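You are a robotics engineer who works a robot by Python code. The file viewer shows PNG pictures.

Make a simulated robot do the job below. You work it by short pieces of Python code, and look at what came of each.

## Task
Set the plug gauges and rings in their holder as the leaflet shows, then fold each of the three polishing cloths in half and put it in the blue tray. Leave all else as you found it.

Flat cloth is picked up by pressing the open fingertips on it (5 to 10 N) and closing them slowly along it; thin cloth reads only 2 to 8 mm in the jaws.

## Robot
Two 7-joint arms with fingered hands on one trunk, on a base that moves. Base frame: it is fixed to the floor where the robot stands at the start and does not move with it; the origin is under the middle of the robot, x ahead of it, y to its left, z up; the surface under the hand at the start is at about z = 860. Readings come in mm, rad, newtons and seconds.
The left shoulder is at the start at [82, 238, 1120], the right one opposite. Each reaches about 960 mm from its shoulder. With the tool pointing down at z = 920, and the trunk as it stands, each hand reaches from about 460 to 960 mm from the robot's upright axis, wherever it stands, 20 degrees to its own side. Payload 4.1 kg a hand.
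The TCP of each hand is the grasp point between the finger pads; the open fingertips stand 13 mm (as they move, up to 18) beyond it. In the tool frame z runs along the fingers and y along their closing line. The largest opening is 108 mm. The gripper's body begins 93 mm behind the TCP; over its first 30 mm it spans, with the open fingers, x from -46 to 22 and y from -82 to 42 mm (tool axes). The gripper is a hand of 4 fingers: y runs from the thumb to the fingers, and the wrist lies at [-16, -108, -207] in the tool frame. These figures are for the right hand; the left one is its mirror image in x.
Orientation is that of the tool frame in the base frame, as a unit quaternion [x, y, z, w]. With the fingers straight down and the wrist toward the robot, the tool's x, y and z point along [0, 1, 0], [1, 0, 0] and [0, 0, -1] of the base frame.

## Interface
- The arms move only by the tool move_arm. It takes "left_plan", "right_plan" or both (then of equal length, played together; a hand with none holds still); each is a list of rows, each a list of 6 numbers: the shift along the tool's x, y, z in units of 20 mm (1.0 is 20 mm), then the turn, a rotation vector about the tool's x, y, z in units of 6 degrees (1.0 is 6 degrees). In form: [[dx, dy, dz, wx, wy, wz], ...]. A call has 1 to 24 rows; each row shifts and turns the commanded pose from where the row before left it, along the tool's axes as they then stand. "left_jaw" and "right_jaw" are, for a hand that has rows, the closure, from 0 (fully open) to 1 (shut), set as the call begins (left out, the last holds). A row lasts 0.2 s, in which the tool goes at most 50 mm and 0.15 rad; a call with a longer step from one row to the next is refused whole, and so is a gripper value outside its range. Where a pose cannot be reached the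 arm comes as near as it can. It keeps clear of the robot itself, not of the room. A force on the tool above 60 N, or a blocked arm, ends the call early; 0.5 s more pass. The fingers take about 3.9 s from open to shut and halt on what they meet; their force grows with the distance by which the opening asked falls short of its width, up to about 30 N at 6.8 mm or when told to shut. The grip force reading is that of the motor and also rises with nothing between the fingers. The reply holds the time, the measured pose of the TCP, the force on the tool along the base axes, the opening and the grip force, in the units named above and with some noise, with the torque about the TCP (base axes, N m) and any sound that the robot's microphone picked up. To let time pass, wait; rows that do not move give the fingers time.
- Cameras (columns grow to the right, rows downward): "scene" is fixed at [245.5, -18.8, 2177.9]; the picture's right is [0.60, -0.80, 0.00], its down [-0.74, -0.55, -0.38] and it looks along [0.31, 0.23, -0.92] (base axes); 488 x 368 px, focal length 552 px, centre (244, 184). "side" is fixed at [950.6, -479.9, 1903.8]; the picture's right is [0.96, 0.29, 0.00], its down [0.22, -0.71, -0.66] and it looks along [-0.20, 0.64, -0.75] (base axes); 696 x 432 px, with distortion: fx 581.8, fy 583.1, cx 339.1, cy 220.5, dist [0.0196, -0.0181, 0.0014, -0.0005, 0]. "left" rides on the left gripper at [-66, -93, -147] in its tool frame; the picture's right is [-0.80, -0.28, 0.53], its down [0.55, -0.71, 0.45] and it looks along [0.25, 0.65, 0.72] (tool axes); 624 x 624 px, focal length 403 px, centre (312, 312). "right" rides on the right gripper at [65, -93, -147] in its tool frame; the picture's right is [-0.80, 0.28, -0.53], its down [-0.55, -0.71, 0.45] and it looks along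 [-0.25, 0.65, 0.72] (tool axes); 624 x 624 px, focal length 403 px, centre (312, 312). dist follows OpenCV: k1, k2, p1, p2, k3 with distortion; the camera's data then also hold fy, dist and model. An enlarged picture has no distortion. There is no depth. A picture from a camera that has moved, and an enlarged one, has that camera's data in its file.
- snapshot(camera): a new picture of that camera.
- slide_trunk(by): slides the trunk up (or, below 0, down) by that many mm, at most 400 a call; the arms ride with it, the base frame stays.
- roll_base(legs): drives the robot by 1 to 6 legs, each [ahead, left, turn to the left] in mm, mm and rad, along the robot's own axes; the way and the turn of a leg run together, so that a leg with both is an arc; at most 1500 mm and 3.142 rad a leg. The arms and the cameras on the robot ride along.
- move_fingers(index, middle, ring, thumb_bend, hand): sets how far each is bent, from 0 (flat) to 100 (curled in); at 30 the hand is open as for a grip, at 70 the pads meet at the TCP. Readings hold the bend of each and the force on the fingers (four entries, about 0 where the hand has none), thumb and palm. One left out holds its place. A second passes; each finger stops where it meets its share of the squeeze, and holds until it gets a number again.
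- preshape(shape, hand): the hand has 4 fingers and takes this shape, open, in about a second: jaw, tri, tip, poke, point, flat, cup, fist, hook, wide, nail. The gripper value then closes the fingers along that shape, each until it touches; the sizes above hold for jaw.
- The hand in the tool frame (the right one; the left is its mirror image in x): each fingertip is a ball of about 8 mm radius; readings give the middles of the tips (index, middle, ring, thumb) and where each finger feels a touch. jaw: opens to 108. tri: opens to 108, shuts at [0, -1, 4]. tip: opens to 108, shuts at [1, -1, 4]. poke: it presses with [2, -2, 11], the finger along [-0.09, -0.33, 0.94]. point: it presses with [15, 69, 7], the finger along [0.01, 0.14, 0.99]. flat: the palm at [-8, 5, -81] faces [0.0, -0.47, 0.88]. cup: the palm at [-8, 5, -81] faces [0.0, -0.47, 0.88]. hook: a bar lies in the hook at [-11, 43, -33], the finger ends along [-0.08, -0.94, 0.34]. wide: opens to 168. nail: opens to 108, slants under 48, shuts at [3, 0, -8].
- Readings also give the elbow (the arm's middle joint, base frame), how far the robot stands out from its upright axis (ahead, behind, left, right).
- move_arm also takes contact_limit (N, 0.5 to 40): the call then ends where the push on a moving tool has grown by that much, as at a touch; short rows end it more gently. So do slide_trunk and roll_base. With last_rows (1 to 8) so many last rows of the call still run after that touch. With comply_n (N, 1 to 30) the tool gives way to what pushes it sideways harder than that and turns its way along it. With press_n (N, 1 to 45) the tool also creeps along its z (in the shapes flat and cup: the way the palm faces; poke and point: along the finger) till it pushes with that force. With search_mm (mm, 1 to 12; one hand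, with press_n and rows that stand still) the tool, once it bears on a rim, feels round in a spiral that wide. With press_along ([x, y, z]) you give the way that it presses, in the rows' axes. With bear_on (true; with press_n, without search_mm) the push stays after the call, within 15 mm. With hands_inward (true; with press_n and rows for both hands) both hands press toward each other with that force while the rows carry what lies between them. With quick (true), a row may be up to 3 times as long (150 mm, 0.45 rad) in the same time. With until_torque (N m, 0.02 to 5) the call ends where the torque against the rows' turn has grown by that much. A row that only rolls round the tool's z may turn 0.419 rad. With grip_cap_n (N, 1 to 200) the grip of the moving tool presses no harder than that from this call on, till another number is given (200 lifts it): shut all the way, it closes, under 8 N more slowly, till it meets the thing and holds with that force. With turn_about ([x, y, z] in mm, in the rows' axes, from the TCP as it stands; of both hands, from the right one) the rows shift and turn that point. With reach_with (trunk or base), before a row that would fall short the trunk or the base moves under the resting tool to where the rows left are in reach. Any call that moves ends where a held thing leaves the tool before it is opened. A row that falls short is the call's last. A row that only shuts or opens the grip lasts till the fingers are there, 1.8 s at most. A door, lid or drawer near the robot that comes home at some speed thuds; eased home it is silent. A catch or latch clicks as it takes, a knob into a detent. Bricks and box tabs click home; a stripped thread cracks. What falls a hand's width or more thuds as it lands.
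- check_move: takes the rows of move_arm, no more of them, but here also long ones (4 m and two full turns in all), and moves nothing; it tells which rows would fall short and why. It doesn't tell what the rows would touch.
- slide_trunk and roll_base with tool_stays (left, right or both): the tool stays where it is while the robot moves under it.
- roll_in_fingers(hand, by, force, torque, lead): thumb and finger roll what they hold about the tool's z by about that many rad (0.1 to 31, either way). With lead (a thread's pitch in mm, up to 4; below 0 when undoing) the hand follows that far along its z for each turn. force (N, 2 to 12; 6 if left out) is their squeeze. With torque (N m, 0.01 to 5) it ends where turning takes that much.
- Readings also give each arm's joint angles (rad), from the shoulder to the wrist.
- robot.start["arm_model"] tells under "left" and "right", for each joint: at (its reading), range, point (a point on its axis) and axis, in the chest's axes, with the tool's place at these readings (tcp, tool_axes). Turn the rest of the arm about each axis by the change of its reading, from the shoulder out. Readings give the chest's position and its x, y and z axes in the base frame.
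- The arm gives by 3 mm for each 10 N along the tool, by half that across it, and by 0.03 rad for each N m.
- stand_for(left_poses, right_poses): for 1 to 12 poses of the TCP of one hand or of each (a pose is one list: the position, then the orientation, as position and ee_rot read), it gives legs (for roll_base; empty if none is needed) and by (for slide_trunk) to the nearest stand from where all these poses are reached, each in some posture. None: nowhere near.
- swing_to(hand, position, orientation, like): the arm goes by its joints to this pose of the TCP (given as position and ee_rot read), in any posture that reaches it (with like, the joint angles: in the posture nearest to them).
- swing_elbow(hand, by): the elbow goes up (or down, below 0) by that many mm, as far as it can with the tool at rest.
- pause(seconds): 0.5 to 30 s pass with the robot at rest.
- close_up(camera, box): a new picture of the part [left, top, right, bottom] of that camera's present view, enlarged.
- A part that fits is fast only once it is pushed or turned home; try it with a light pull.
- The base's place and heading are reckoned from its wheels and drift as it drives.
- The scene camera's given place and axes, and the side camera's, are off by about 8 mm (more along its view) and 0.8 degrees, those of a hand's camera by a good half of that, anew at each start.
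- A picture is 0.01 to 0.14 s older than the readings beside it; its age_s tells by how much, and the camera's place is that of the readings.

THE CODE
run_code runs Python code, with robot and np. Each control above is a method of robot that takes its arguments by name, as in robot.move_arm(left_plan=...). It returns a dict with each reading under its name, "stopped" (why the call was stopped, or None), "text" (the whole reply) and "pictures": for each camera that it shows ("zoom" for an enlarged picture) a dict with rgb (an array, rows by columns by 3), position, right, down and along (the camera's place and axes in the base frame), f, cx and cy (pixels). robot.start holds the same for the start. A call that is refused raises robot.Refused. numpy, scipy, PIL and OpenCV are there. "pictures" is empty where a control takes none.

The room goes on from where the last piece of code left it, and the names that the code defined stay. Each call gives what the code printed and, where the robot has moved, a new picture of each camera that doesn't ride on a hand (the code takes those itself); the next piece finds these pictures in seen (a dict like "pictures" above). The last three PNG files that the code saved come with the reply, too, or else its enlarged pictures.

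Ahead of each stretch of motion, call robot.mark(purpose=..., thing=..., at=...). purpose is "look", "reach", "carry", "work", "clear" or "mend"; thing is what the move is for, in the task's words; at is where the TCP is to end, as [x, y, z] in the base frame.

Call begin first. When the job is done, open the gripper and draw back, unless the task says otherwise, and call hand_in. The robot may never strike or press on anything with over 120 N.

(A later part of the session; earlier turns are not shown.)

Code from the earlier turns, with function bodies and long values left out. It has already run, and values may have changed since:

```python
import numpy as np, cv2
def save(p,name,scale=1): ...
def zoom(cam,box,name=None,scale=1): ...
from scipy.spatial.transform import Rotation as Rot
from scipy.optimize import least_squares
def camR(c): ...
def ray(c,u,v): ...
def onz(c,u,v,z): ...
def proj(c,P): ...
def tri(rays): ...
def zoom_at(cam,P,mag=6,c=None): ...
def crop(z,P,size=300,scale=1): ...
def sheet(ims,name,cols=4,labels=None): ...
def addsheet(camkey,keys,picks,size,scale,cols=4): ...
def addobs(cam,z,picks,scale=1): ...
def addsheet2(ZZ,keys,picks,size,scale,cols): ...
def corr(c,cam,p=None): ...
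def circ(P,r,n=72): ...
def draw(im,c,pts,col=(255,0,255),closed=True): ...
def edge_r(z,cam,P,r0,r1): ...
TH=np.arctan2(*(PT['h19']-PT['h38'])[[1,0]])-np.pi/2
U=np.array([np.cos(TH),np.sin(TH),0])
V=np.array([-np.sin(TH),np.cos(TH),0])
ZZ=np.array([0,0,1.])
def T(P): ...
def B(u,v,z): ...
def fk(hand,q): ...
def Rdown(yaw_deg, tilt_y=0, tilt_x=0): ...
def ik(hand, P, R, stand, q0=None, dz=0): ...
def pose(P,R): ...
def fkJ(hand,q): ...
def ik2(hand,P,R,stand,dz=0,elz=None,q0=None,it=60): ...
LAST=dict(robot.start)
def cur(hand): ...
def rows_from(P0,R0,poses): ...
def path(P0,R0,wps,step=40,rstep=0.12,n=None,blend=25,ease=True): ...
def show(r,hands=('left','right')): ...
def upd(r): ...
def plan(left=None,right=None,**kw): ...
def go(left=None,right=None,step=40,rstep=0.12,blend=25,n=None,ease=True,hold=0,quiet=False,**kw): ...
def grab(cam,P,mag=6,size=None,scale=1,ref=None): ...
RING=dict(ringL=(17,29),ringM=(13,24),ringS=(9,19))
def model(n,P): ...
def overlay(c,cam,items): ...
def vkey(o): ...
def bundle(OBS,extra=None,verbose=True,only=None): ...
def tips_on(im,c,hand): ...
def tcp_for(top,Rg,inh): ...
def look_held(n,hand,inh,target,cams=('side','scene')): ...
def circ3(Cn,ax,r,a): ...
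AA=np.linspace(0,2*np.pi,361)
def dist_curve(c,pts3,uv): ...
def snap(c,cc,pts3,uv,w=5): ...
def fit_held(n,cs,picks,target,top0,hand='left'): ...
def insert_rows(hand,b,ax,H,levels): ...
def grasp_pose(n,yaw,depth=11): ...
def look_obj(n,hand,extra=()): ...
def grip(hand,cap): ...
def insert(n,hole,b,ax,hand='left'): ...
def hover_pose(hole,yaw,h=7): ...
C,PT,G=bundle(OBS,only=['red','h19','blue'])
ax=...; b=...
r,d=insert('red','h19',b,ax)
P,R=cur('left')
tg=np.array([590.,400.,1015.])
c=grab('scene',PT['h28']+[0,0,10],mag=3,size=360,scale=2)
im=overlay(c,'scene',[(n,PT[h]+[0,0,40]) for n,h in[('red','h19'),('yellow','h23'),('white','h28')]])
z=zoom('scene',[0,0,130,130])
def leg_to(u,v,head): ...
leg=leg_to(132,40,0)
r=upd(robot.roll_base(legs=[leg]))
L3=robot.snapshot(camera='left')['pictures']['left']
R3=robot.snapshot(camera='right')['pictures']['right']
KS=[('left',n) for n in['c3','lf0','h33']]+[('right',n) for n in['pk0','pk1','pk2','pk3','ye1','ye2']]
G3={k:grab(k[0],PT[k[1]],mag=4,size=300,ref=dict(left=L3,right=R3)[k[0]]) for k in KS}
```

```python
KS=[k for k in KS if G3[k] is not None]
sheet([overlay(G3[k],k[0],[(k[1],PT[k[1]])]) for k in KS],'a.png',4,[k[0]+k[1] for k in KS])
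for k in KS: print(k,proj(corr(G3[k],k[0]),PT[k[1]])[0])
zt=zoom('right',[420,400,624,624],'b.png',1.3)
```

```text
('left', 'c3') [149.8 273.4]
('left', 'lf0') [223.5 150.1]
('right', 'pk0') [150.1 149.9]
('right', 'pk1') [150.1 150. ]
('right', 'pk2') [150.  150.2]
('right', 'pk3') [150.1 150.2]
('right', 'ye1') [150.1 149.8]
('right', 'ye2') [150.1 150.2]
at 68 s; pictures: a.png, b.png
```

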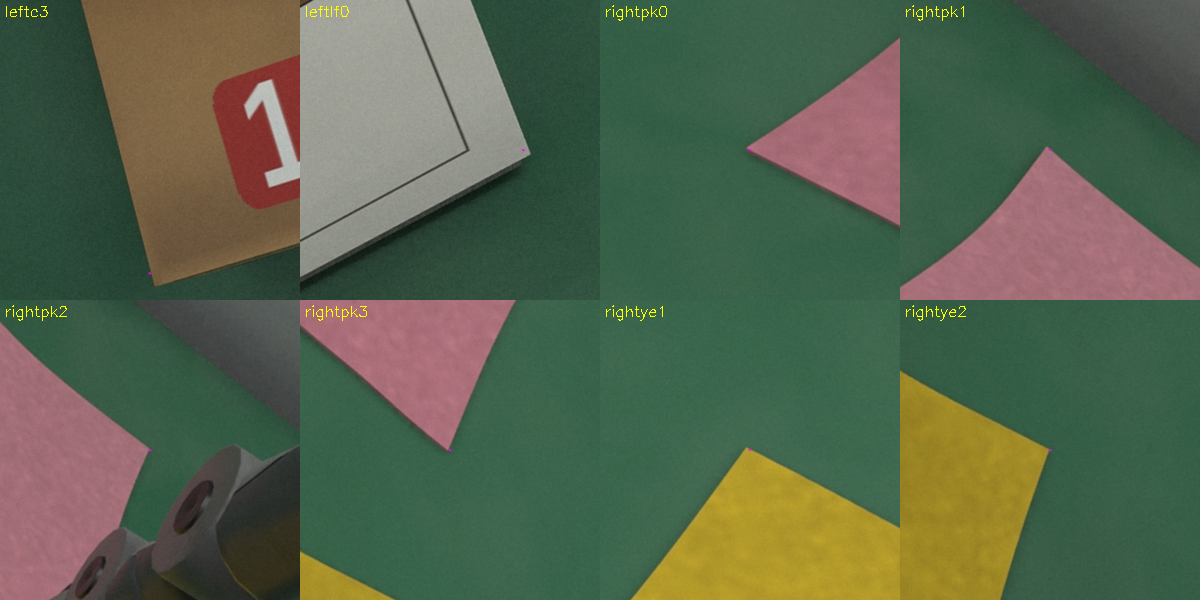

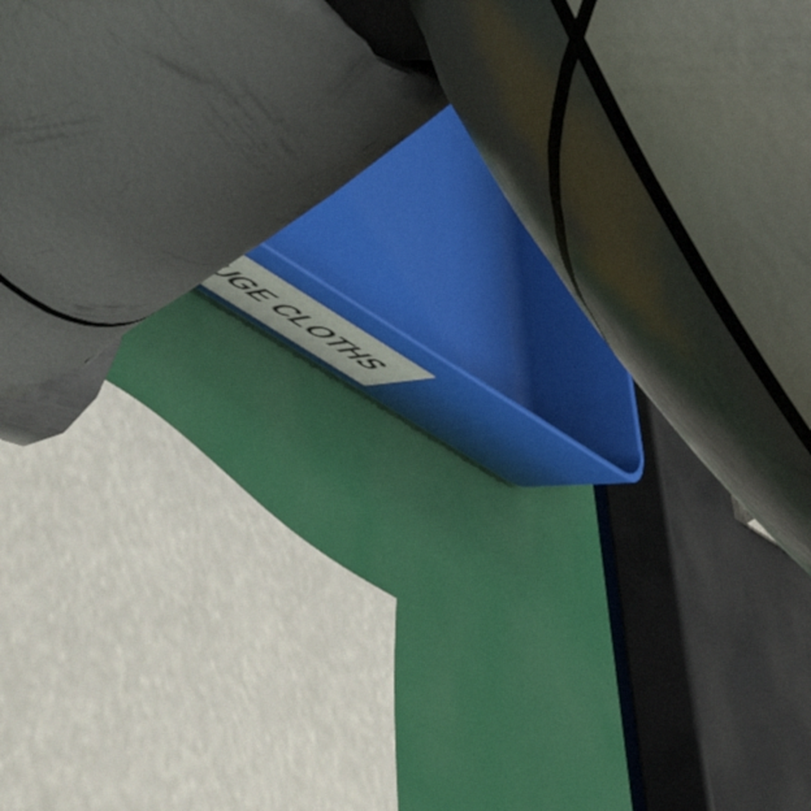

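```python
HS=[((-10,30,4),10),((10,30,4),10),((3,-30,3),10),((-10,62,-30),14),((10,62,-30),14),((28,45,-45),14),((-10,30,-85),16),((35,30,-85),16),((12,15,-90),38),((13,-15,-115),38),((15,-45,-140),38),((16,-70,-165),42),((46,42,-93),0),((46,20,-123),0),((51,-10,-140),0),((46,-82,-123),0),((16,-108,-207),68),((-66,-93,-147),25)]
def leaf_dist(Pw):
    u,v,z=T(Pw); a=np.array([837,865.]); d=np.array([149,268.]); t=np.clip(((np.array([u,z])-a)@d)/(d@d),0,1); e=np.array([u,z])-(a+t*d)
    return np.hypot(np.linalg.norm(e),max(0,228-v))
def clearance(poses,st2):
    out=[];q=LAST['left_joint angles']
    for P,R in poses:
        ds=[leaf_dist(P+R@np.array(p,float))-r for p,r in HS]; q,e,pts,mg=ik2('left',P,R,st2,0,q0=q,it=25)
        fa=min(leaf_dist(pts[3]+t*(pts[5]-pts[3]))-60 for t in np.linspace(0,1,8))
        out.append((round(min(ds)),int(np.argmin(ds)),round(fa),round(e),round(pts[3][2])))
    return out
st2=(132.3,37.8,-0.6)
for yaw in(30,40):
    tg,Rg=grasp_pose('blue',yaw); P,R=cur('left')
    W=[(B(770,220,1012),Rdown(15)),(B(890,125,975),Rg),(B(985,135,945),Rg),(tg+[0,0,31]-V*12,Rg),(tg+[0,0,29],Rg)]
    print(yaw,clearance(path(P,R,W,step=42,blend=20)+[(tg,Rg)],st2))
    print(robot.check_move(**plan(left=W+[(tg,Rg)],step=42,blend=20))['text'])
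```

```text
30 [(115, 3, 305, 0, 1116), (108, 3, 299, 0, 1130), (101, 3, 291, 0, 1144), (93, 3, 283, 0, 1163), (85, 3, 275, 0, 1186), (77, 3, 267, 0, 1211), (54, 3, 243, 0, 1228), (32, 4, 218, 0, 1238), (27, 4, 198, 0, 1240), (38, 5, 183, 0, 1235), (39, 7, 154, 0, 1219), (43, 7, 124, 0, 1196), (39, 14, 89, 0, 1175), (19, 14, 62, 0, 1165), (12, 10, 50, 0, 1161), (15, 10, 41, 0, 1141)]
every row is in reach
left fingertips at the last pose, as now bent (base frame): [[935.0, 488.0, 904.0], [922.0, 500.0, 904.0], [884.0, 485.0, 967.0], [887.0, 452.0, 904.0]]
40 [(115, 3, 305, 0, 1116), (108, 3, 299, 0, 1130), (101, 3, 291, 0, 1144), (93, 3, 283, 0, 1163), (85, 3, 275, 0, 1186), (77, 3, 267, 0, 1211), (53, 3, 243, 0, 1232), (32, 4, 219, 0, 1245), (23, 4, 200, 0, 1251), (37, 5, 187, 0, 1247), (39, 5, 161, 0, 1229), (39, 7, 132, 0, 1203), (40, 13, 99, 0, 1177), (22, 14, 72, 0, 1167), (13, 14, 59, 0, 1162), (23, 10, 51, 0, 1143)]
every row is in reach
left fingertips at the last pose, as now bent (base frame): [[932.0, 492.0, 904.0], [917.0, 502.0, 904.0], [882.0, 481.0, 967.0], [891.0, 449.0, 904.0]]
at 68 s; pictures: scene, side
```

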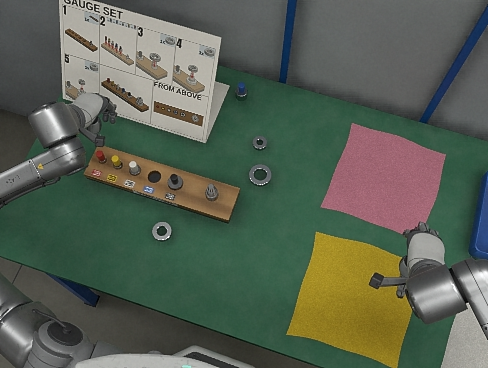

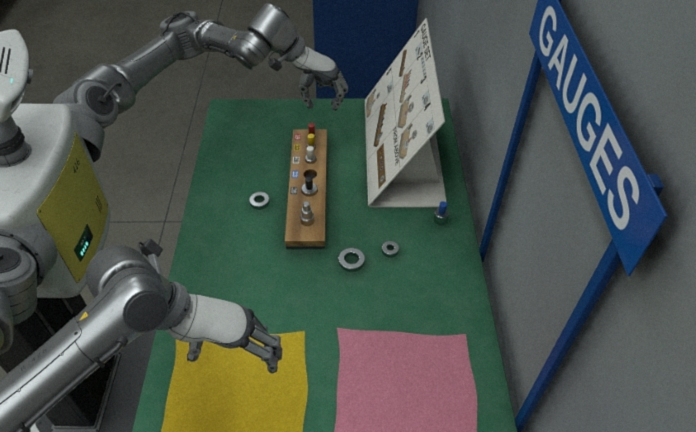

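```python
Rg=Rot.from_rotvec(U*np.radians(6)).as_matrix()@Rdown(40); print(T(-Rg[:,2])*100)
off=np.array([-0.3,0.5,4.]); tg=PT['blue']-[0,0,15]-Rg@off; P,R=cur('left')
W=[(B(755,200,1012),Rdown(15)),(B(880,110,978),Rg),(B(985,130,946),Rg),(tg+[0,0,32]-V*12,Rg),(tg+[0,0,30],Rg)]
print(clearance(path(P,R,W,step=42,blend=20)+[(tg,Rg)],st2))
ck=robot.check_move(**plan(left=W+[(tg,Rg)],step=42,blend=20))['text']; print(ck); assert ck.startswith('every row')
r=go(left=W,step=42,blend=20)
c1,c2=look_obj('blue','left')
zoom('scene',[160,20,300,130],'b.png',1.5)
```

```text
[  0.  -10.5  99.5]
[(116, 3, 306, 0, 1116), (112, 3, 302, 0, 1131), (107, 3, 298, 0, 1145), (102, 3, 293, 0, 1163), (97, 3, 288, 0, 1186), (93, 3, 283, 0, 1212), (83, 3, 272, 0, 1238), (61, 4, 249, 0, 1258), (47, 4, 231, 0, 1269), (49, 4, 220, 0, 1269), (57, 5, 206, 0, 1255), (53, 5, 176, 0, 1231), (54, 7, 149, 0, 1199), (50, 13, 116, 0, 1173), (36, 14, 89, 0, 1162), (24, 14, 76, 0, 1158), (32, 14, 69, 0, 1138)]
every row is in reach
left fingertips at the last pose, as now bent (base frame): [[932.0, 492.0, 905.0], [917.0, 502.0, 906.0], [884.0, 474.0, 969.0], [891.0, 449.0, 903.0]]
t 72.2 stopped None
left P [908.7 472.6 937.5] T [1007.   187.4  937.5] rot [ 6.3 -0.3 40. ] F [-0.3, -1.2, -0.1] gap 43.5 grip 0.0 ff [0.0, 0.0, 0.0, 0.1, 0.0, 0.0] elbowT [ 606.9  273.1 1134. ]
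at 72 s; pictures: scene, side, a.png, b.png
```

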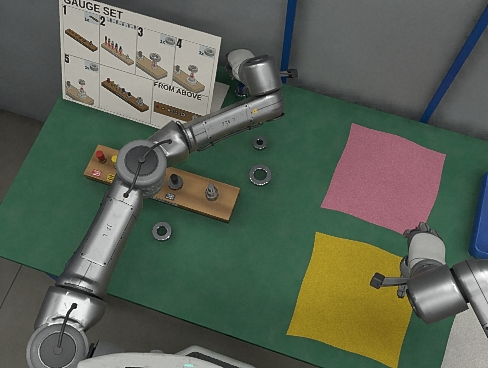

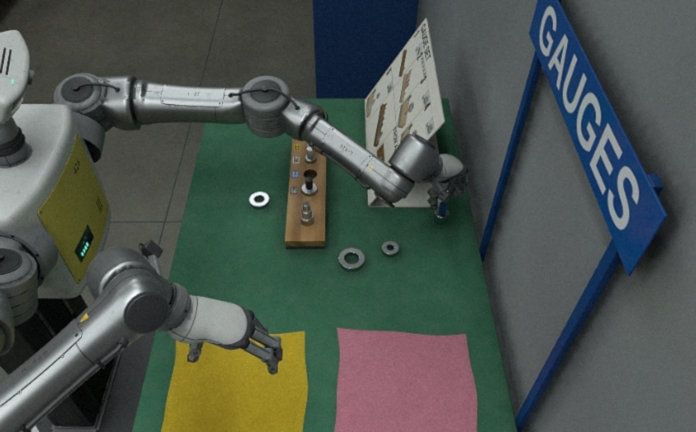

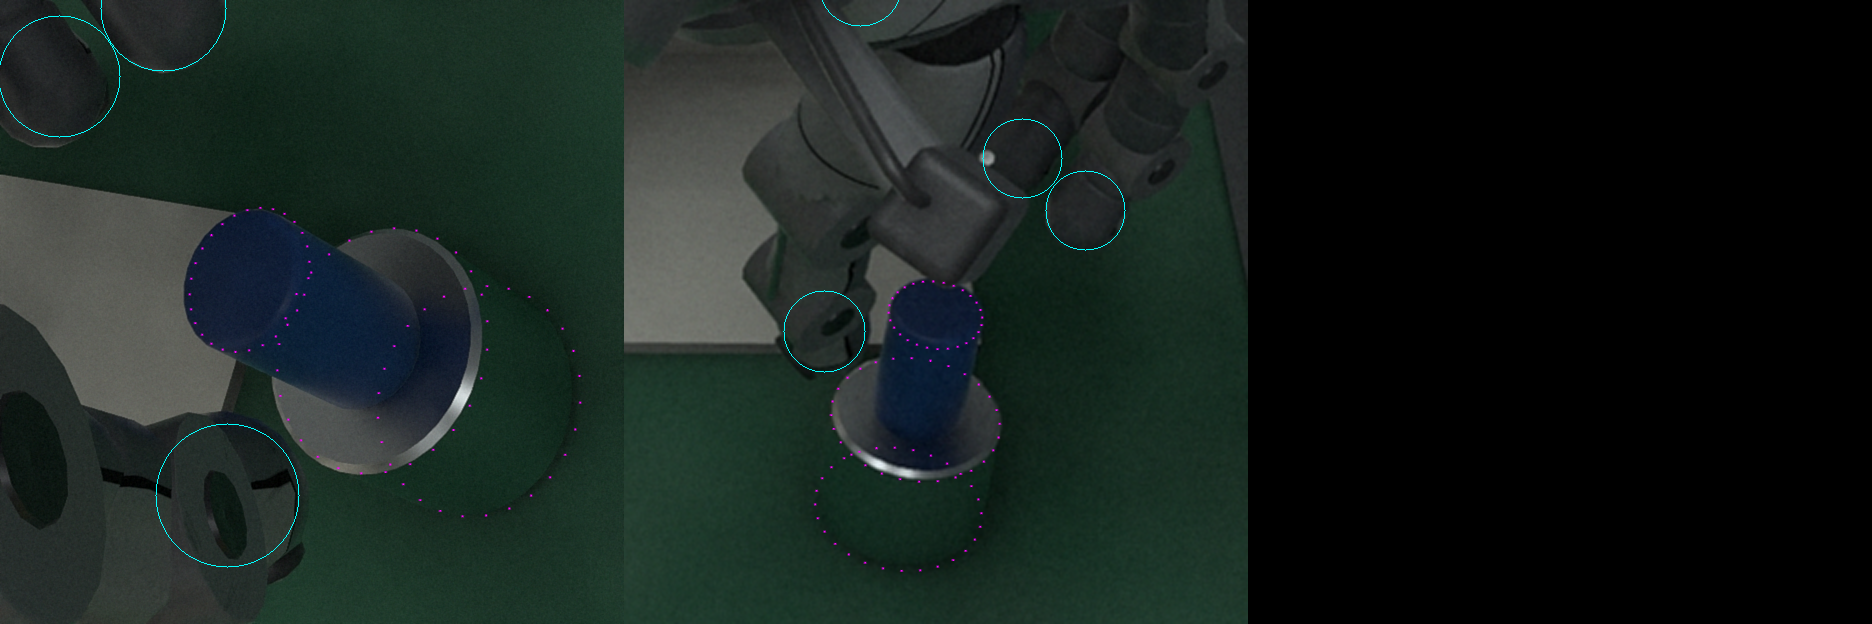

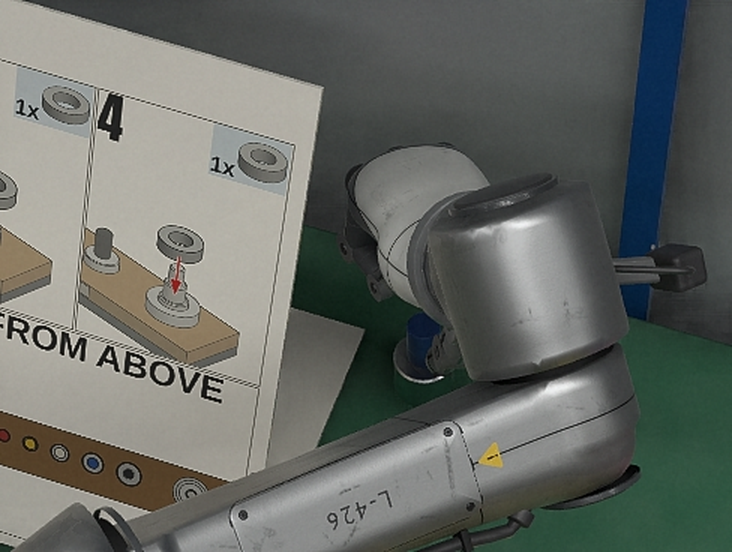

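```python
tg=tg+V*0.6
r=go(left=[(tg,Rg)],step=14)
r=grip('left',13)
assert 3<r['left_finger_gap']<20 and r['left_grip_force']>4
P,R=cur('left'); a0=R.T@ZZ; top=R.T@(PT['blue']-P); mid=top-a0*15
AXT=a0+[0,0.045,0]; AXT/=np.linalg.norm(AXT); BT=mid-AXT*43+[0.5,-0.5,0]; print(BT,AXT.round(3).tolist())
tg,Rh=hover_pose('h33',-5,9)
W=[(P+[0,0,16],None),(P-V*45-U*10+[0,0,32],None),(B(885,112,985),None),(B(765,190,1018),Rot.from_euler('z',-20,degrees=True).as_matrix()@R),(tg+U*8-V*15+[0,0,62],Rh),(tg+[0,0,25],Rh),(tg,Rh)]
print(clearance(path(P,R,W,step=42,blend=14),st2))
ck=robot.check_move(**plan(left=W,step=42,blend=14))['text']; print(ck); assert ck.startswith('every row')
robot.mark(purpose='carry',thing='blue plug gauge',at=[float(tg[0]),float(tg[1]),float(tg[2]-27)])
r=go(left=W,step=42,blend=14); print(r['left_fingertips'])
inh=BT+AXT*58
cs=look_held('blue','left',inh,'h33')
```

```text
t 73.4 stopped None
left P [909.4 472.8 907.1] T [1007.7  187.4  907.1] rot [ 5.9 -0.3 39.9] F [-0.1, -0.3, -0.2] gap 43.5 grip 0.2 ff [0.1, 0.1, 0.0, 0.0, 0.1, 0.0] elbowT [ 606.6  272.1 1116. ]
t 75.7 stopped None
left P [908.5 473.4 907.2] T [1007.   188.2  907.2] rot [ 5.9 -0.5 40. ] F [-0.7, 0.2, 0.0] gap 12.0 grip 10.1 ff [5.0, 4.6, 0.0, 0.0, 7.7, 0.0] elbowT [ 606.2  274.3 1116. ]
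[[-10.0, 11.0, 3.5], [7.8, 12.9, 2.9], [27.1, -8.5, -66.1], [0.0, -13.9, 3.0]] [[-5.5, 6.8, 3.9], [5.6, 9.3, 2.3], None, [0.5, -8.1, 3.4]]
[-3.5 -5.3 46.2] [0.076, 0.112, -0.991]
[(32, 14, 79, 0, 1125), (53, 13, 111, 0, 1136), (46, 7, 140, 0, 1164), (48, 5, 172, 0, 1204), (56, 4, 206, 0, 1246), (47, 4, 224, 0, 1277), (52, 4, 240, 0, 1294), (72, 3, 263, 0, 1302), (93, 3, 286, 0, 1300), (104, 3, 299, 0, 1285), (119, 3, 315, 0, 1269), (135, 3, 330, 0, 1256), (137, 4, 332, 0, 1240), (126, 4, 322, 0, 1224), (120, 4, 315, 0, 1215)]
every row is in reach
left fingertips at the last pose, as now bent (base frame): [[585.0, 495.0, 946.0], [583.0, 513.0, 948.0], [552.0, 520.0, 1016.0], [558.0, 499.0, 945.0]]
t 79.9 stopped None
left P [572.5 502.1 949. ] T [693.9 313.5 949. ] rot [ 5.6 -5.  -5.1] F [-0.3, -0.3, -1.1] gap 10.3 grip 12.8 ff [6.3, 5.5, 0.0, 0.0, 10.0, 0.0] elbowT [ 385.2  619.7 1170. ]
[[-9.8, 11.2, 5.9], [9.8, 13.6, 3.5], [26.9, -3.7, -71.0], [0.0, -13.9, 3.0]]
at 80 s; pictures: scene, side, a.png
```

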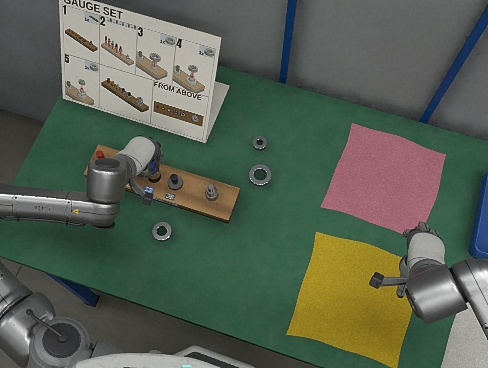

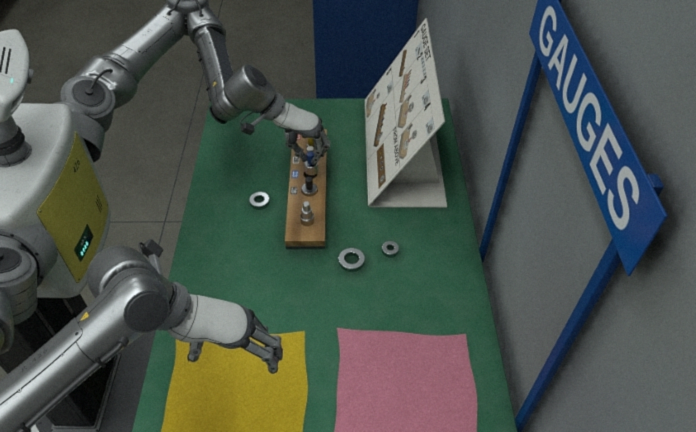

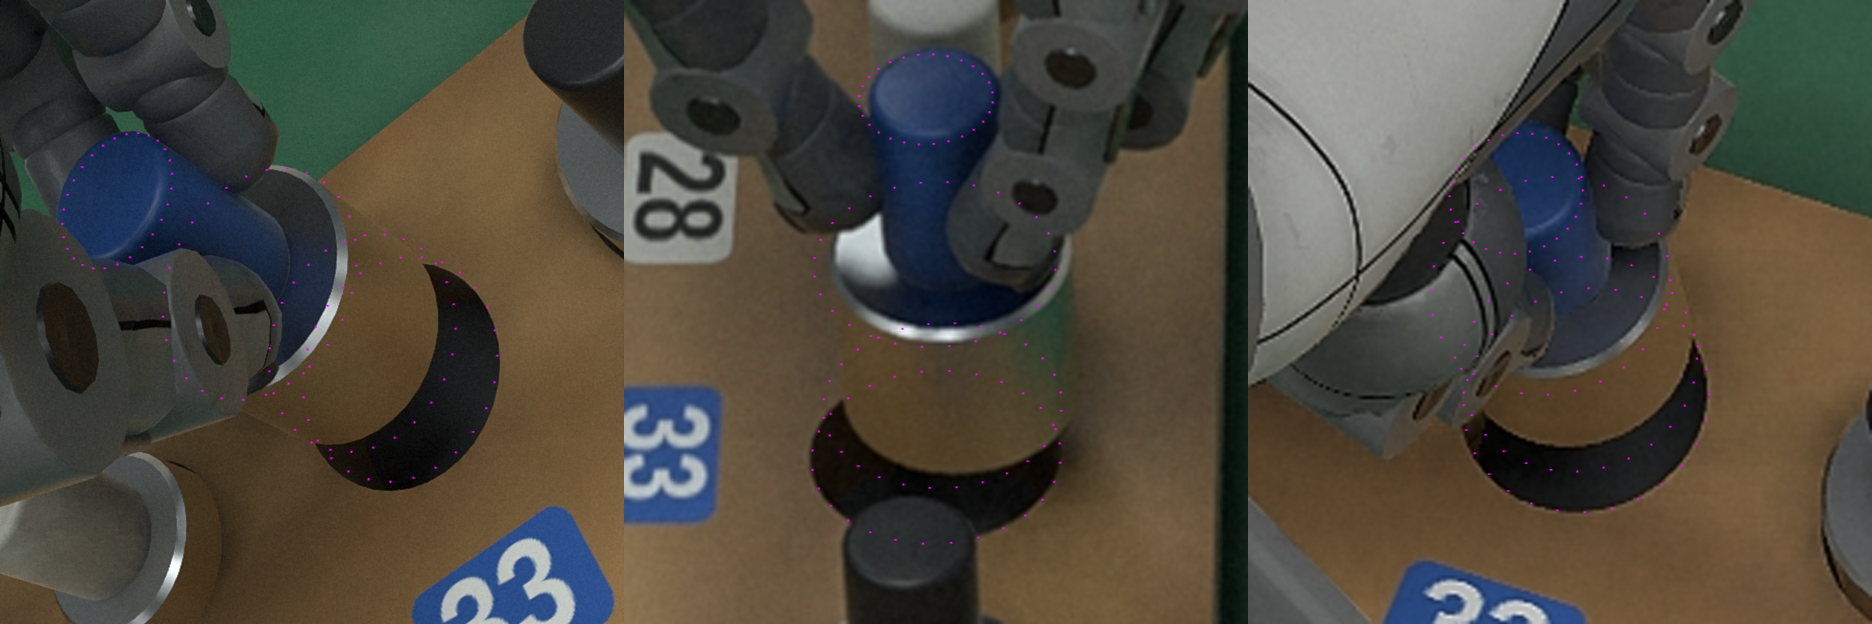

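```python
P,R=cur('left')
b,ax=fit_held('blue',cs,{'left':{'sh':[(347,255),(340,300),(315,350),(280,380),(330,195),(290,168)],'bot':[(438,310),(428,365),(400,412),(360,440),(330,445),(430,275)],'hole':[(500,360),(488,425),(450,470),(390,491),(340,472),(480,298)],'top':[(128,132),(85,152),(60,205)]},
'side':{'sh':[(945,342),(880,326),(1015,322),(1055,292),(845,295)],'bot':[(955,473),(890,460),(1020,459),(1055,437),(855,430)],'top':[(932,48),(890,60),(870,92),(977,60)]},
'scene':{'sh':[(1555,378),(1610,360),(1650,320)],'bot':[(1570,448),(1630,432),(1675,390),(1690,350),(1515,436)],'top':[(1535,124),(1570,142)]}},'h33',P+R@inh)
```

```text
left view shift [-0.9  0.6 -0.8]
bottom-hole (u,v,z) [ 4.2  1.5 10.5] tilt deg (u,v) [-1.6 -1.5] sd [0.1 0.1 0.1 0.3 0.4] rms 1.1381869964385842
at 80 s; pictures: a.png
```

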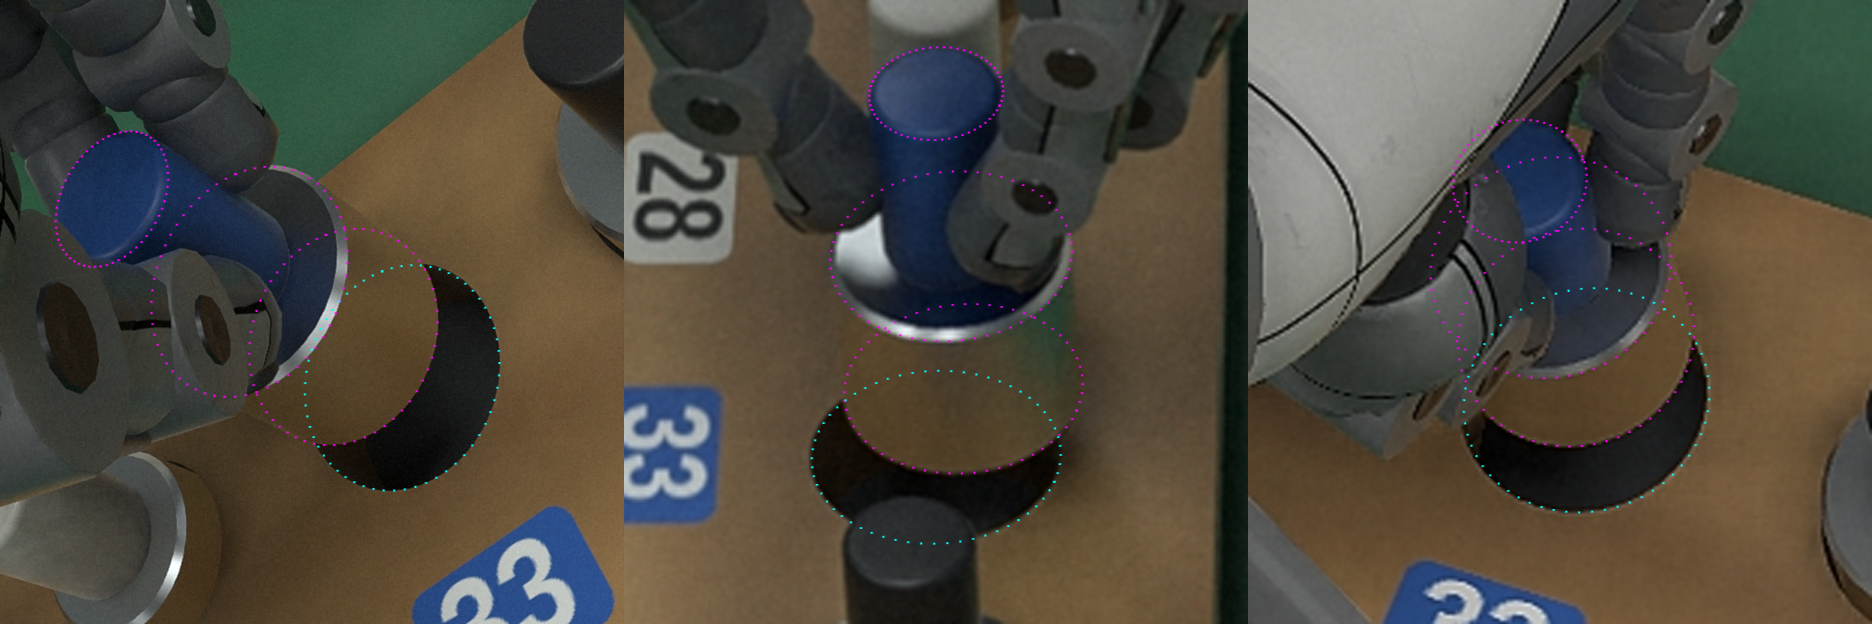

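```python
r,d=insert('blue','h33',b,ax)
assert d[2]<-17 and r['left_force'][2]<5
P,R=cur('left'); park=B(660,500,1050)
robot.mark(purpose='clear',thing='blue plug gauge',at=[float(x) for x in park])
r=upd(robot.move_arm(left_plan=[[0]*6],left_jaw=0.6)); show(r,['left'])
def ring_pose(n,yaw,x=-1.5):
    Rg=Rdown(yaw); return PT[n]+[0,0,0.8]-Rg@np.array([x,0,0]),Rg
tg,Rg=ring_pose('ringL',15)
robot.mark(purpose='reach',thing='large ring gauge',at=[float(x) for x in tg])
r=upd(robot.preshape(shape='tri',hand='right'))
WL=[(P+[0,0,50],None),(P+V*40+[0,0,100],Rdown(-5)),(park,Rdown(0))]
WR=[(tg-V*70-U*30+[0,0,110],Rg),(tg+[0,0,55],Rg),(tg+[0,0,28],Rg)]
ck=robot.check_move(**plan(left=WL,right=WR,step=42,blend=20))['text']; print(ck); assert ck.startswith('every row')
r=go(left=WL,right=WR,step=42,blend=20,right_jaw=0.26); print(r['right_fingertips'])
c1=grab('right',PT['ringL']+[0,0,8],mag=2.2); im=overlay(c1,'right',[('ringL',PT['ringL'])]); tips_on(im,corr(c1,'right'),'right')
c2=grab('side',PT['ringL'],mag=6,size=400,scale=1.5); im2=overlay(c2,'side',[('ringL',PT['ringL'])]); tips_on(im2,corr(c2,'side'),'right')
c3=grab('scene',PT['h28']+[0,0,10],mag=3,size=312,scale=2); im3=overlay(c3,'scene',[(n,PT[h]+[0,0,40]) for n,h in[('red','h19'),('yellow','h23'),('white','h28'),('blue','h33'),('black','h38')]])
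sheet([im,im2,im3],'a.png',3)
```

```text
t 82.4 stopped None
left P [569.2 500.6 920.9] T [690.3 313.1 920.9] rot [ 3.7 -4.  -5. ] F [-0.4, 0.0, 0.3] gap 11.0 grip 12.9 ff [5.9, 5.3, 0.0, 0.0, 9.4, 0.0] elbowT [ 385.5  620.6 1159. ]
bottom-hole [ -0.6  -0.2 -17.7]
t 84.0 stopped None
left P [569.4 500.1 920.1] T [690.4 312.5 920.1] rot [ 3.7 -4.  -5. ] F [-0.2, -0.6, 0.2] gap 43.5 grip 0.2 ff [0.1, 0.0, 0.0, 0.0, 0.0, 0.1] elbowT [ 386.5  620.3 1158. ]
every row is in reach
left fingertips at the last pose, as now bent (base frame): [[516.0, 671.0, 1046.0], [510.0, 689.0, 1046.0], [470.0, 694.0, 1110.0], [457.0, 664.0, 1047.0]]
right fingertips at the last pose, as now bent (base frame): [[786.0, 333.0, 900.0], [798.0, 316.0, 900.0], [747.0, 265.0, 959.0], [692.0, 254.0, 901.0]]
t 88.7 stopped None
left P [ 485.6  671.  1049.7] T [ 660.   500.4 1049.7] rot [-0.   0.3  0.1] F [0.9, -1.1, 0.0] gap 43.5 grip 0.0 ff [0.0, 0.1, 0.0, 0.0, 0.0, 0.1] elbowT [ 226.3  636.7 1257. ]
right P [740.  291.7 903.5] T [792.9  63.5 903.5] rot [-0.1 -0.3 14.9] F [-2.4, 1.8, 0.9] gap 80.3 grip 0.1 ff [0.0, 0.0, 0.0, 0.0, 0.0, 0.0] elbowT [ 589.6 -298.7 1123. ]
[[9.1, 48.4, 4.1], [-8.6, 48.2, 3.8], [-27.2, -7.2, -60.0], [-5.2, -47.7, 2.5]]
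at 89 s; pictures: scene, side, a.png
```

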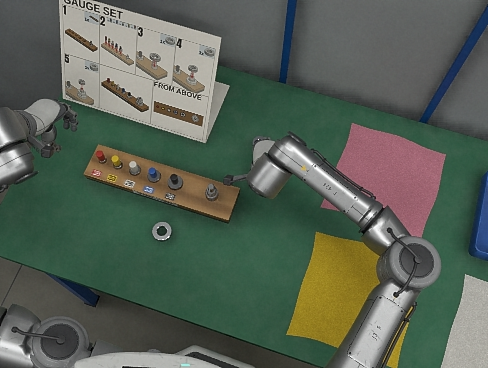

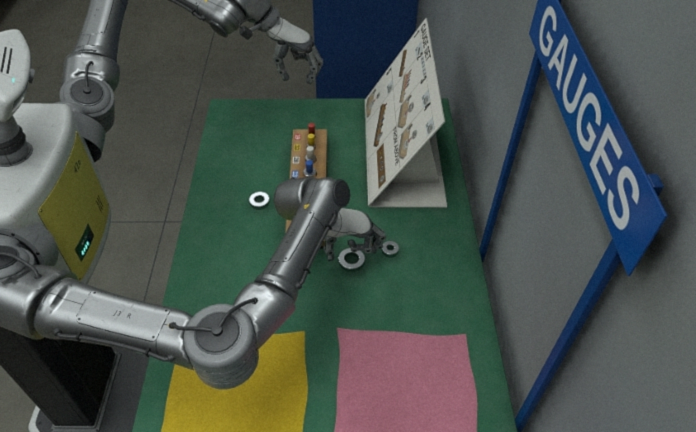

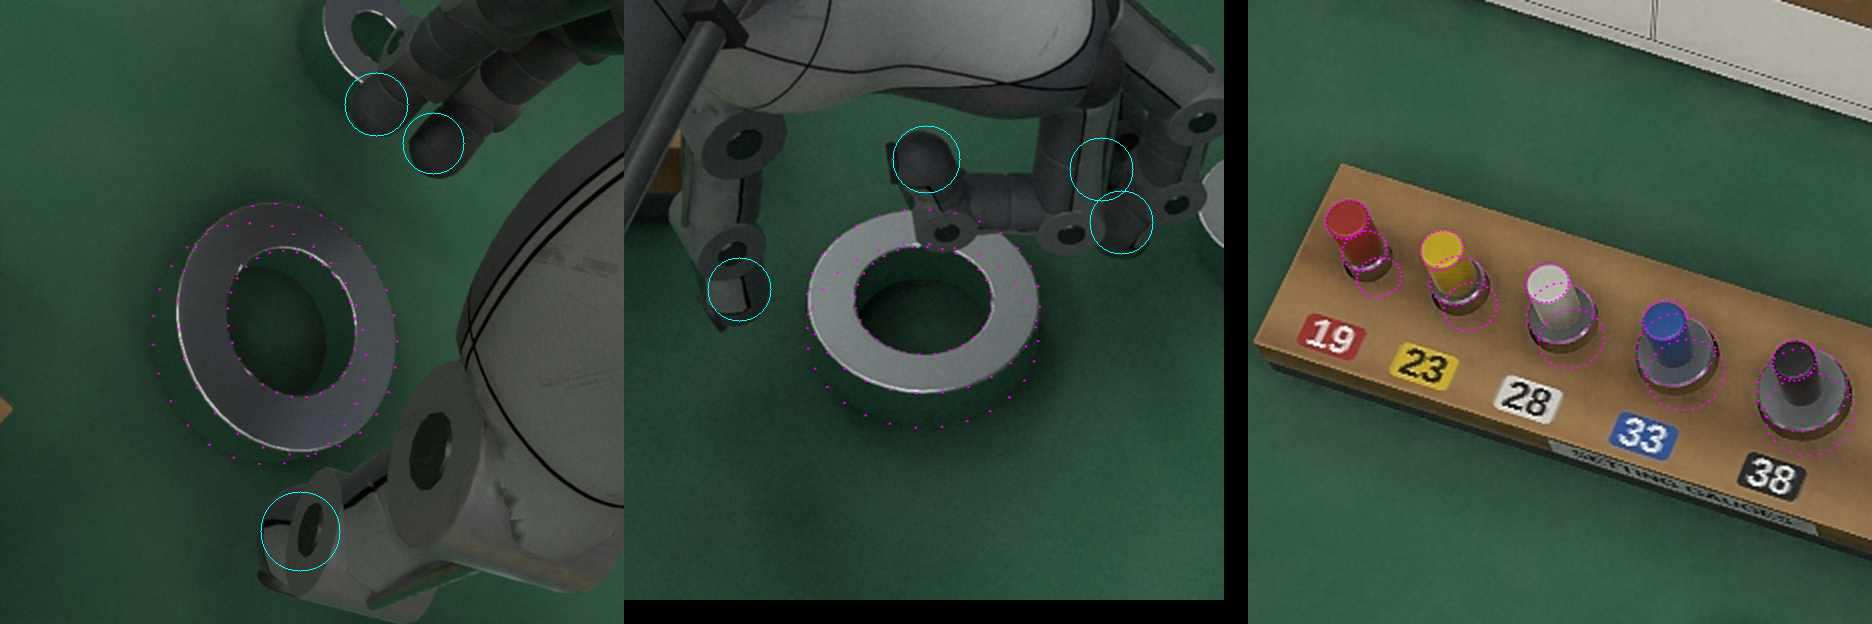

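```python
P,R=cur('right')
rows=rows_from(P,R,[(tg+[0,0,h],Rg) for h in(20,12,7,4,2,0.5)])
r=upd(robot.move_arm(right_plan=rows,contact_limit=5)); show(r,['right'])
r=grip('right',14)
c1=grab('right',PT['ringL']+[0,0,0],mag=2.2); im=overlay(c1,'right',[('ringL',PT['ringL'])]); tips_on(im,corr(c1,'right'),'right')
c2=grab('side',PT['ringL'],mag=6,size=400,scale=1.5); im2=overlay(c2,'side',[('ringL',PT['ringL'])]); tips_on(im2,corr(c2,'side'),'right')
sheet([im,im2],'a.png',2)
```

```text
t 90.5 stopped None
right P [739.8 292.9 876.2] T [793.   64.7 876.2] rot [ 0.   0.4 15.3] F [-1.4, 2.4, -1.0] gap 80.3 grip 0.1 ff [0.0, 0.1, 0.0, 0.0, 0.0, 0.0] elbowT [ 588.6 -298.4 1108. ]
t 92.4 stopped None
right P [739.7 292.8 876.3] T [792.9  64.6 876.3] rot [ 0.1  0.3 15.3] F [-1.2, 2.5, -0.9] gap 49.9 grip 13.9 ff [6.2, 6.5, 0.1, 0.1, 12.8, 0.0] elbowT [ 588.6 -298.4 1108. ]
[[9.1, 32.1, 3.6], [-8.2, 33.3, 4.0], [-26.5, -6.5, -65.7], [-2.7, -34.6, 3.4]] [[6.7, 28.3, 3.7], [-9.7, 27.3, 4.2], None, [-3.5, -27.5, 3.3]]
at 92 s; pictures: scene, side, a.png
```

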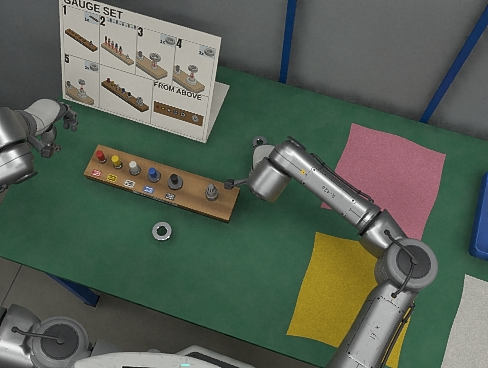

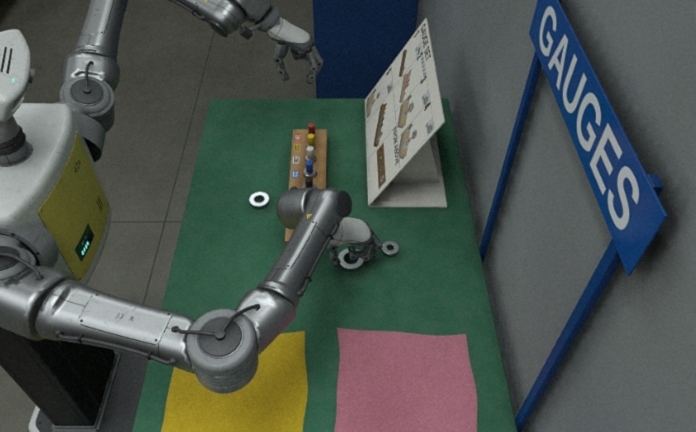

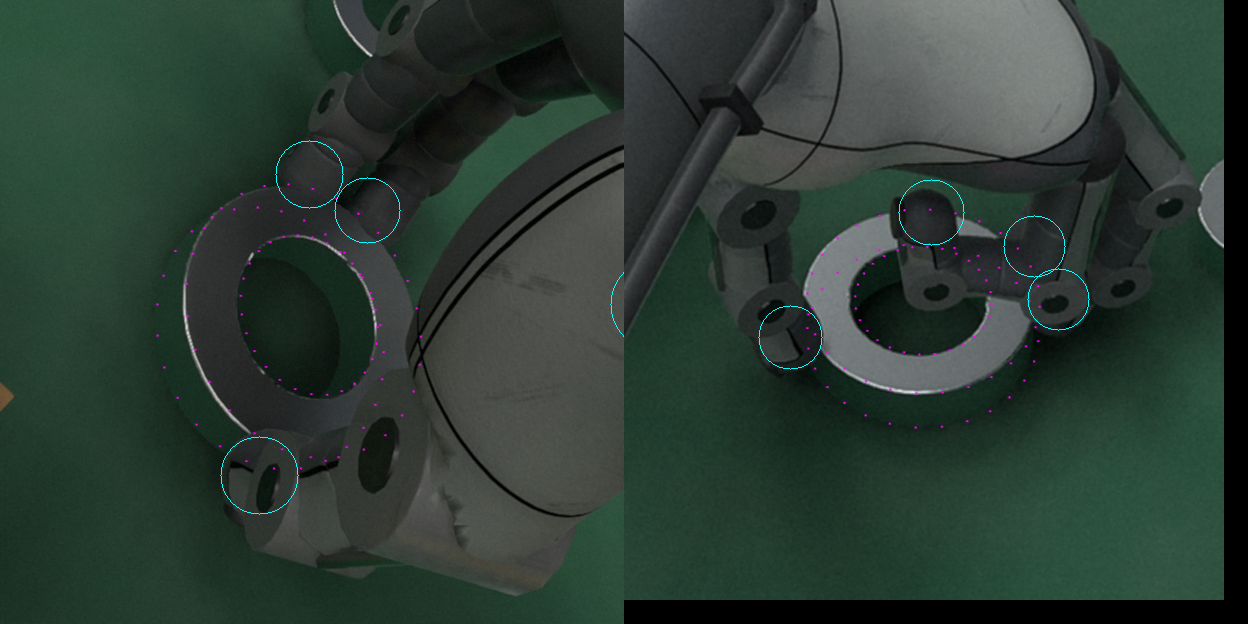

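```python
P,R=cur('right'); inh=R.T@(PT['ringL']-U*1.0-P); print(inh)
Rg=Rdown(15); tg=tcp_for(PT['post']+[0,0,14+8],Rg,inh)
robot.mark(purpose='carry',thing='large ring gauge',at=[float(tg[0]),float(tg[1]),909.])
r=go(right=[(P+[0,0,50],None),(P-U*15+V*15+[0,0,112],None),(tg+[0,0,16],Rg),(tg,Rg)],step=32,blend=14); print(r['right_fingertips'],r['right_touch'])
def look_ring(n,inh):
    P,R=cur('right'); top=P+R@inh; ims=[];cs={}
    c=grab('right',top-[0,0,12],mag=2.6); cs['right']=c; ims.append(overlay(c,'right',[(n,top),('post',PT['post'])]))
    c=grab('side',top-[0,0,25],mag=6,size=312,scale=2); cs['side']=c; ims.append(overlay(c,'side',[(n,top),('post',PT['post'])]))
    sheet(ims,'a.png',2); return cs
cs=look_ring('ringL',inh)
```

```text
[-1.3 -0.9  1.5]
t 94.9 stopped None
right P [615.8 353.9 975.6] T [692.2 159.2 975.6] rot [-0.3  0.1 14.8] F [-0.8, 1.1, -2.7] gap 49.2 grip 13.8 ff [6.3, 7.1, 0.0, 0.0, 13.4, 0.0] elbowT [ 601.7 -217.7 1173. ]
[[9.1, 32.1, 3.6], [-8.2, 33.3, 4.0], [-26.9, -4.6, -70.1], [-2.7, -34.6, 3.4]] [[6.6, 27.4, 3.8], [-8.9, 26.9, 4.1], None, [-2.5, -28.2, 3.1]]
at 95 s; pictures: scene, side, a.png
```

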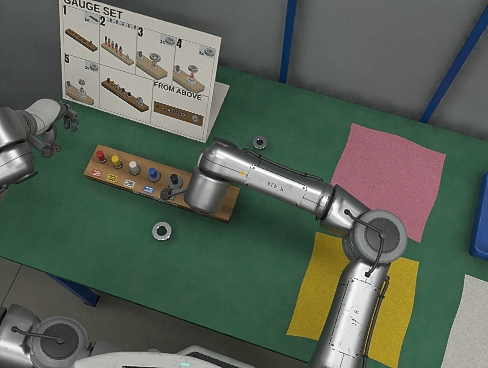

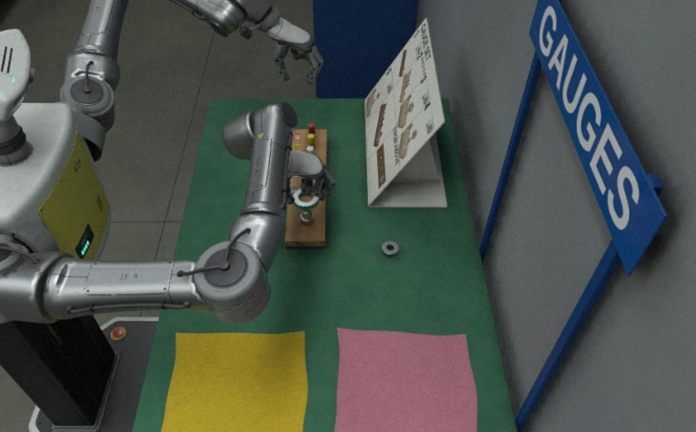

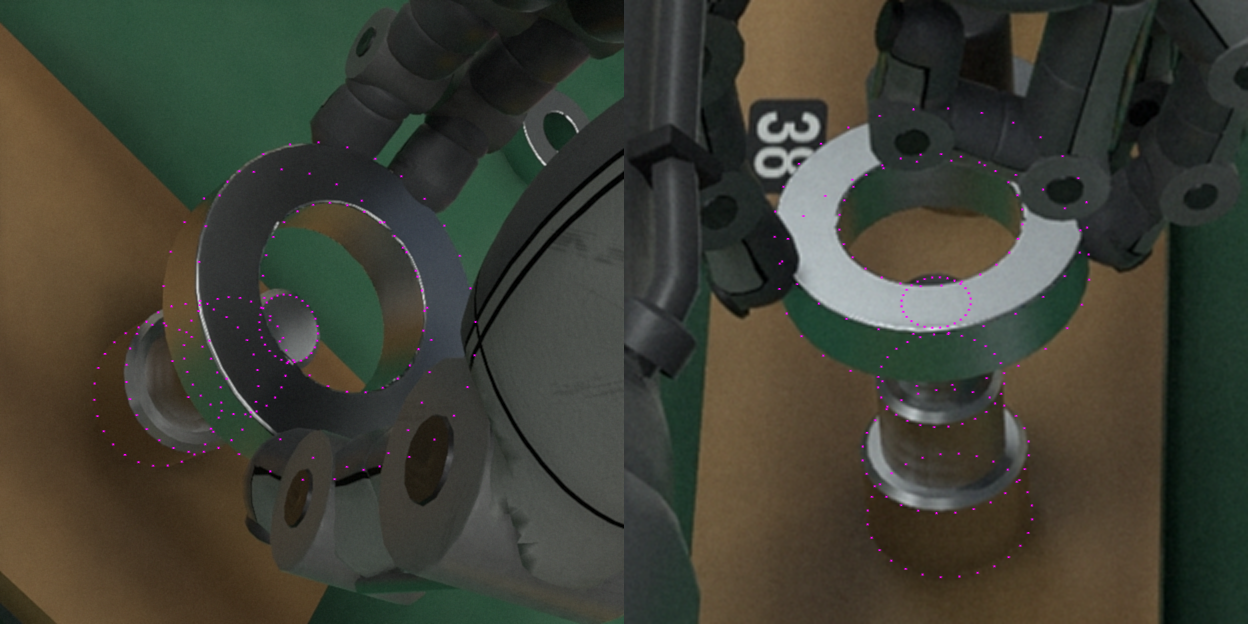

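```python
def fit_ring(n,cs,picks,top0,refs):
    ri,ro=RING[n]; E={'in':(-.2,ri+.2),'out':(-.3,ro-.1),'low':(-13.6,ro)}; order=list(cs); data=[]; cc={}; H=PT['post']
    for cam,d in picks.items():
        cc[cam]=corr(cs[cam],cam); o=[624*order.index(cam),0]
        if cam in refs:
            Rc=camR(cc[cam]); sn=[(dz,r,snap(cs[cam],cc[cam],circ3(H+[0,0,dz],ZZ,r,AA),np.array(uv,float)-o,3)) for (dz,r),uv in refs[cam].items()]
            s=least_squares(lambda x:np.concatenate([dist_curve(cc[cam],circ3(H+[0,0,dz]+Rc.T@[x[0],x[1],0],ZZ,r,AA),uv)/.2 for dz,r,uv in sn]+[x/1.0]),[0,0]); sh=Rc.T@[*s.x,0]; cc[cam]['position']=cc[cam]['position']-sh; print(cam,'view shift',T(sh))
        for e,uv in d.items(): data.append((cam,e,snap(cs[cam],cc[cam],circ3(top0+[0,0,E[e][0]],ZZ,E[e][1],AA),np.array(uv,float)-o,3)))
    def f(x):
        ax=np.array([x[3]/100,x[4]/100,1]); ax/=np.linalg.norm(ax); b=top0+x[:3]
        return np.concatenate([dist_curve(cc[cam],circ3(b+ax*E[e][0],ax,E[e][1],AA),uv)/.2 for cam,e,uv in data]+[x[:3]/[2,2,1.],x[3:]/4])
    s=least_squares(f,np.zeros(5),loss='soft_l1'); x=s.x; ax=np.array([x[3]/100,x[4]/100,1]); ax/=np.linalg.norm(ax); b=top0+x[:3]-14*ax
    print('bottom-post top (u,v,z)',T(b-H),'tilt deg (u,v)',np.degrees(T(ax)[:2]),'sd',np.sqrt(np.diag(np.linalg.inv(s.jac.T@s.jac))),'rms',s.fun.std())
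    ims=[]
    for cam in cc:
        im=np.asarray(cs[cam]['rgb']).astype(np.uint8).copy()
        for h,rr in E.values(): draw(im,cc[cam],circ3(b+ax*(14+h),ax,rr,AA[::6]))
        for dz,r in[(0,6.5),(-21.5,12),(-41.5,16)]: draw(im,cc[cam],circ3(H+[0,0,dz],ZZ,r,AA[::8]),(0,255,255))
        ims.append(im)
    sheet(ims,'a.png',2); return b,ax
P,R=cur('right')
b,ax=fit_ring('ringL',cs,{'right':{'out':[(198,285),(205,225),(235,172),(300,143),(212,350),(245,410),(440,215),(462,265)],'in':[(330,201),(385,225),(418,270),(426,310),(410,365),(350,393),(300,372),(262,300),(275,225)]},
'side':{'out':[(930,331),(860,322),(1020,310),(1070,262),(810,290),(790,178),(830,140)],'in':[(920,284),(865,268),(838,230),(985,270),(1022,225),(860,182)]}},P+R@inh,
{'right':{(-41.5,16):[(125,380),(135,335),(145,428),(185,451),(155,314)]}})
```

```text
right view shift [-0.2  0.2 -0.2]
bottom-post top (u,v,z) [-0.   0.5  8. ] tilt deg (u,v) [0.  1.1] sd [0.1 0.1 0.1 0.6 0.9] rms 1.4760005951545918
at 95 s; pictures: a.png
```

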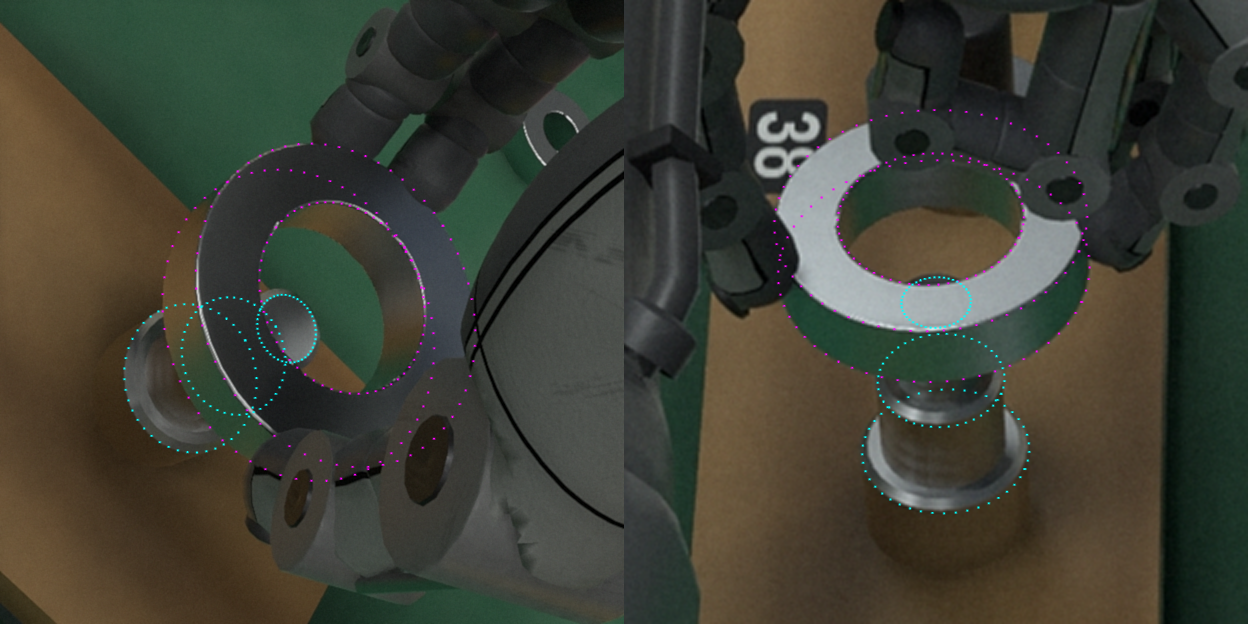

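```python
def lower_ring(b,ax,levels,ktilt=0.6):
    a=ZZ+(ax-ZZ)*ktilt; a/=np.linalg.norm(a)
    rows,bt=insert_rows('right',b,a,PT['post'],levels)
    r=upd(robot.move_arm(right_plan=rows,contact_limit=5)); show(r,['right'])
    P,R=cur('right'); d=T(P+R@bt-PT['post']); print('bottom-post top',d); return r,d,bt
r,d,bt=lower_ring(b,ax,[-2,-12,-22,-32,-37,-40,-43,-48,-53,-56.5,-58.5,-60.3])
P,R=cur('right'); cs=look_ring('ringL',bt+R.T@ZZ*14)
```

```text
t 98.9 stopped None
right P [616.3 353.9 908.3] T [692.7 159.  908.3] rot [ 0.3 -0.  14.8] F [-0.8, 2.1, 0.6] gap 49.7 grip 13.6 ff [6.6, 7.6, 0.0, 0.1, 13.7, 0.1] elbowT [ 603.  -220.2 1135. ]
bottom-post top [  0.5   0.5 -59.3]
at 99 s; pictures: scene, side, a.png
```

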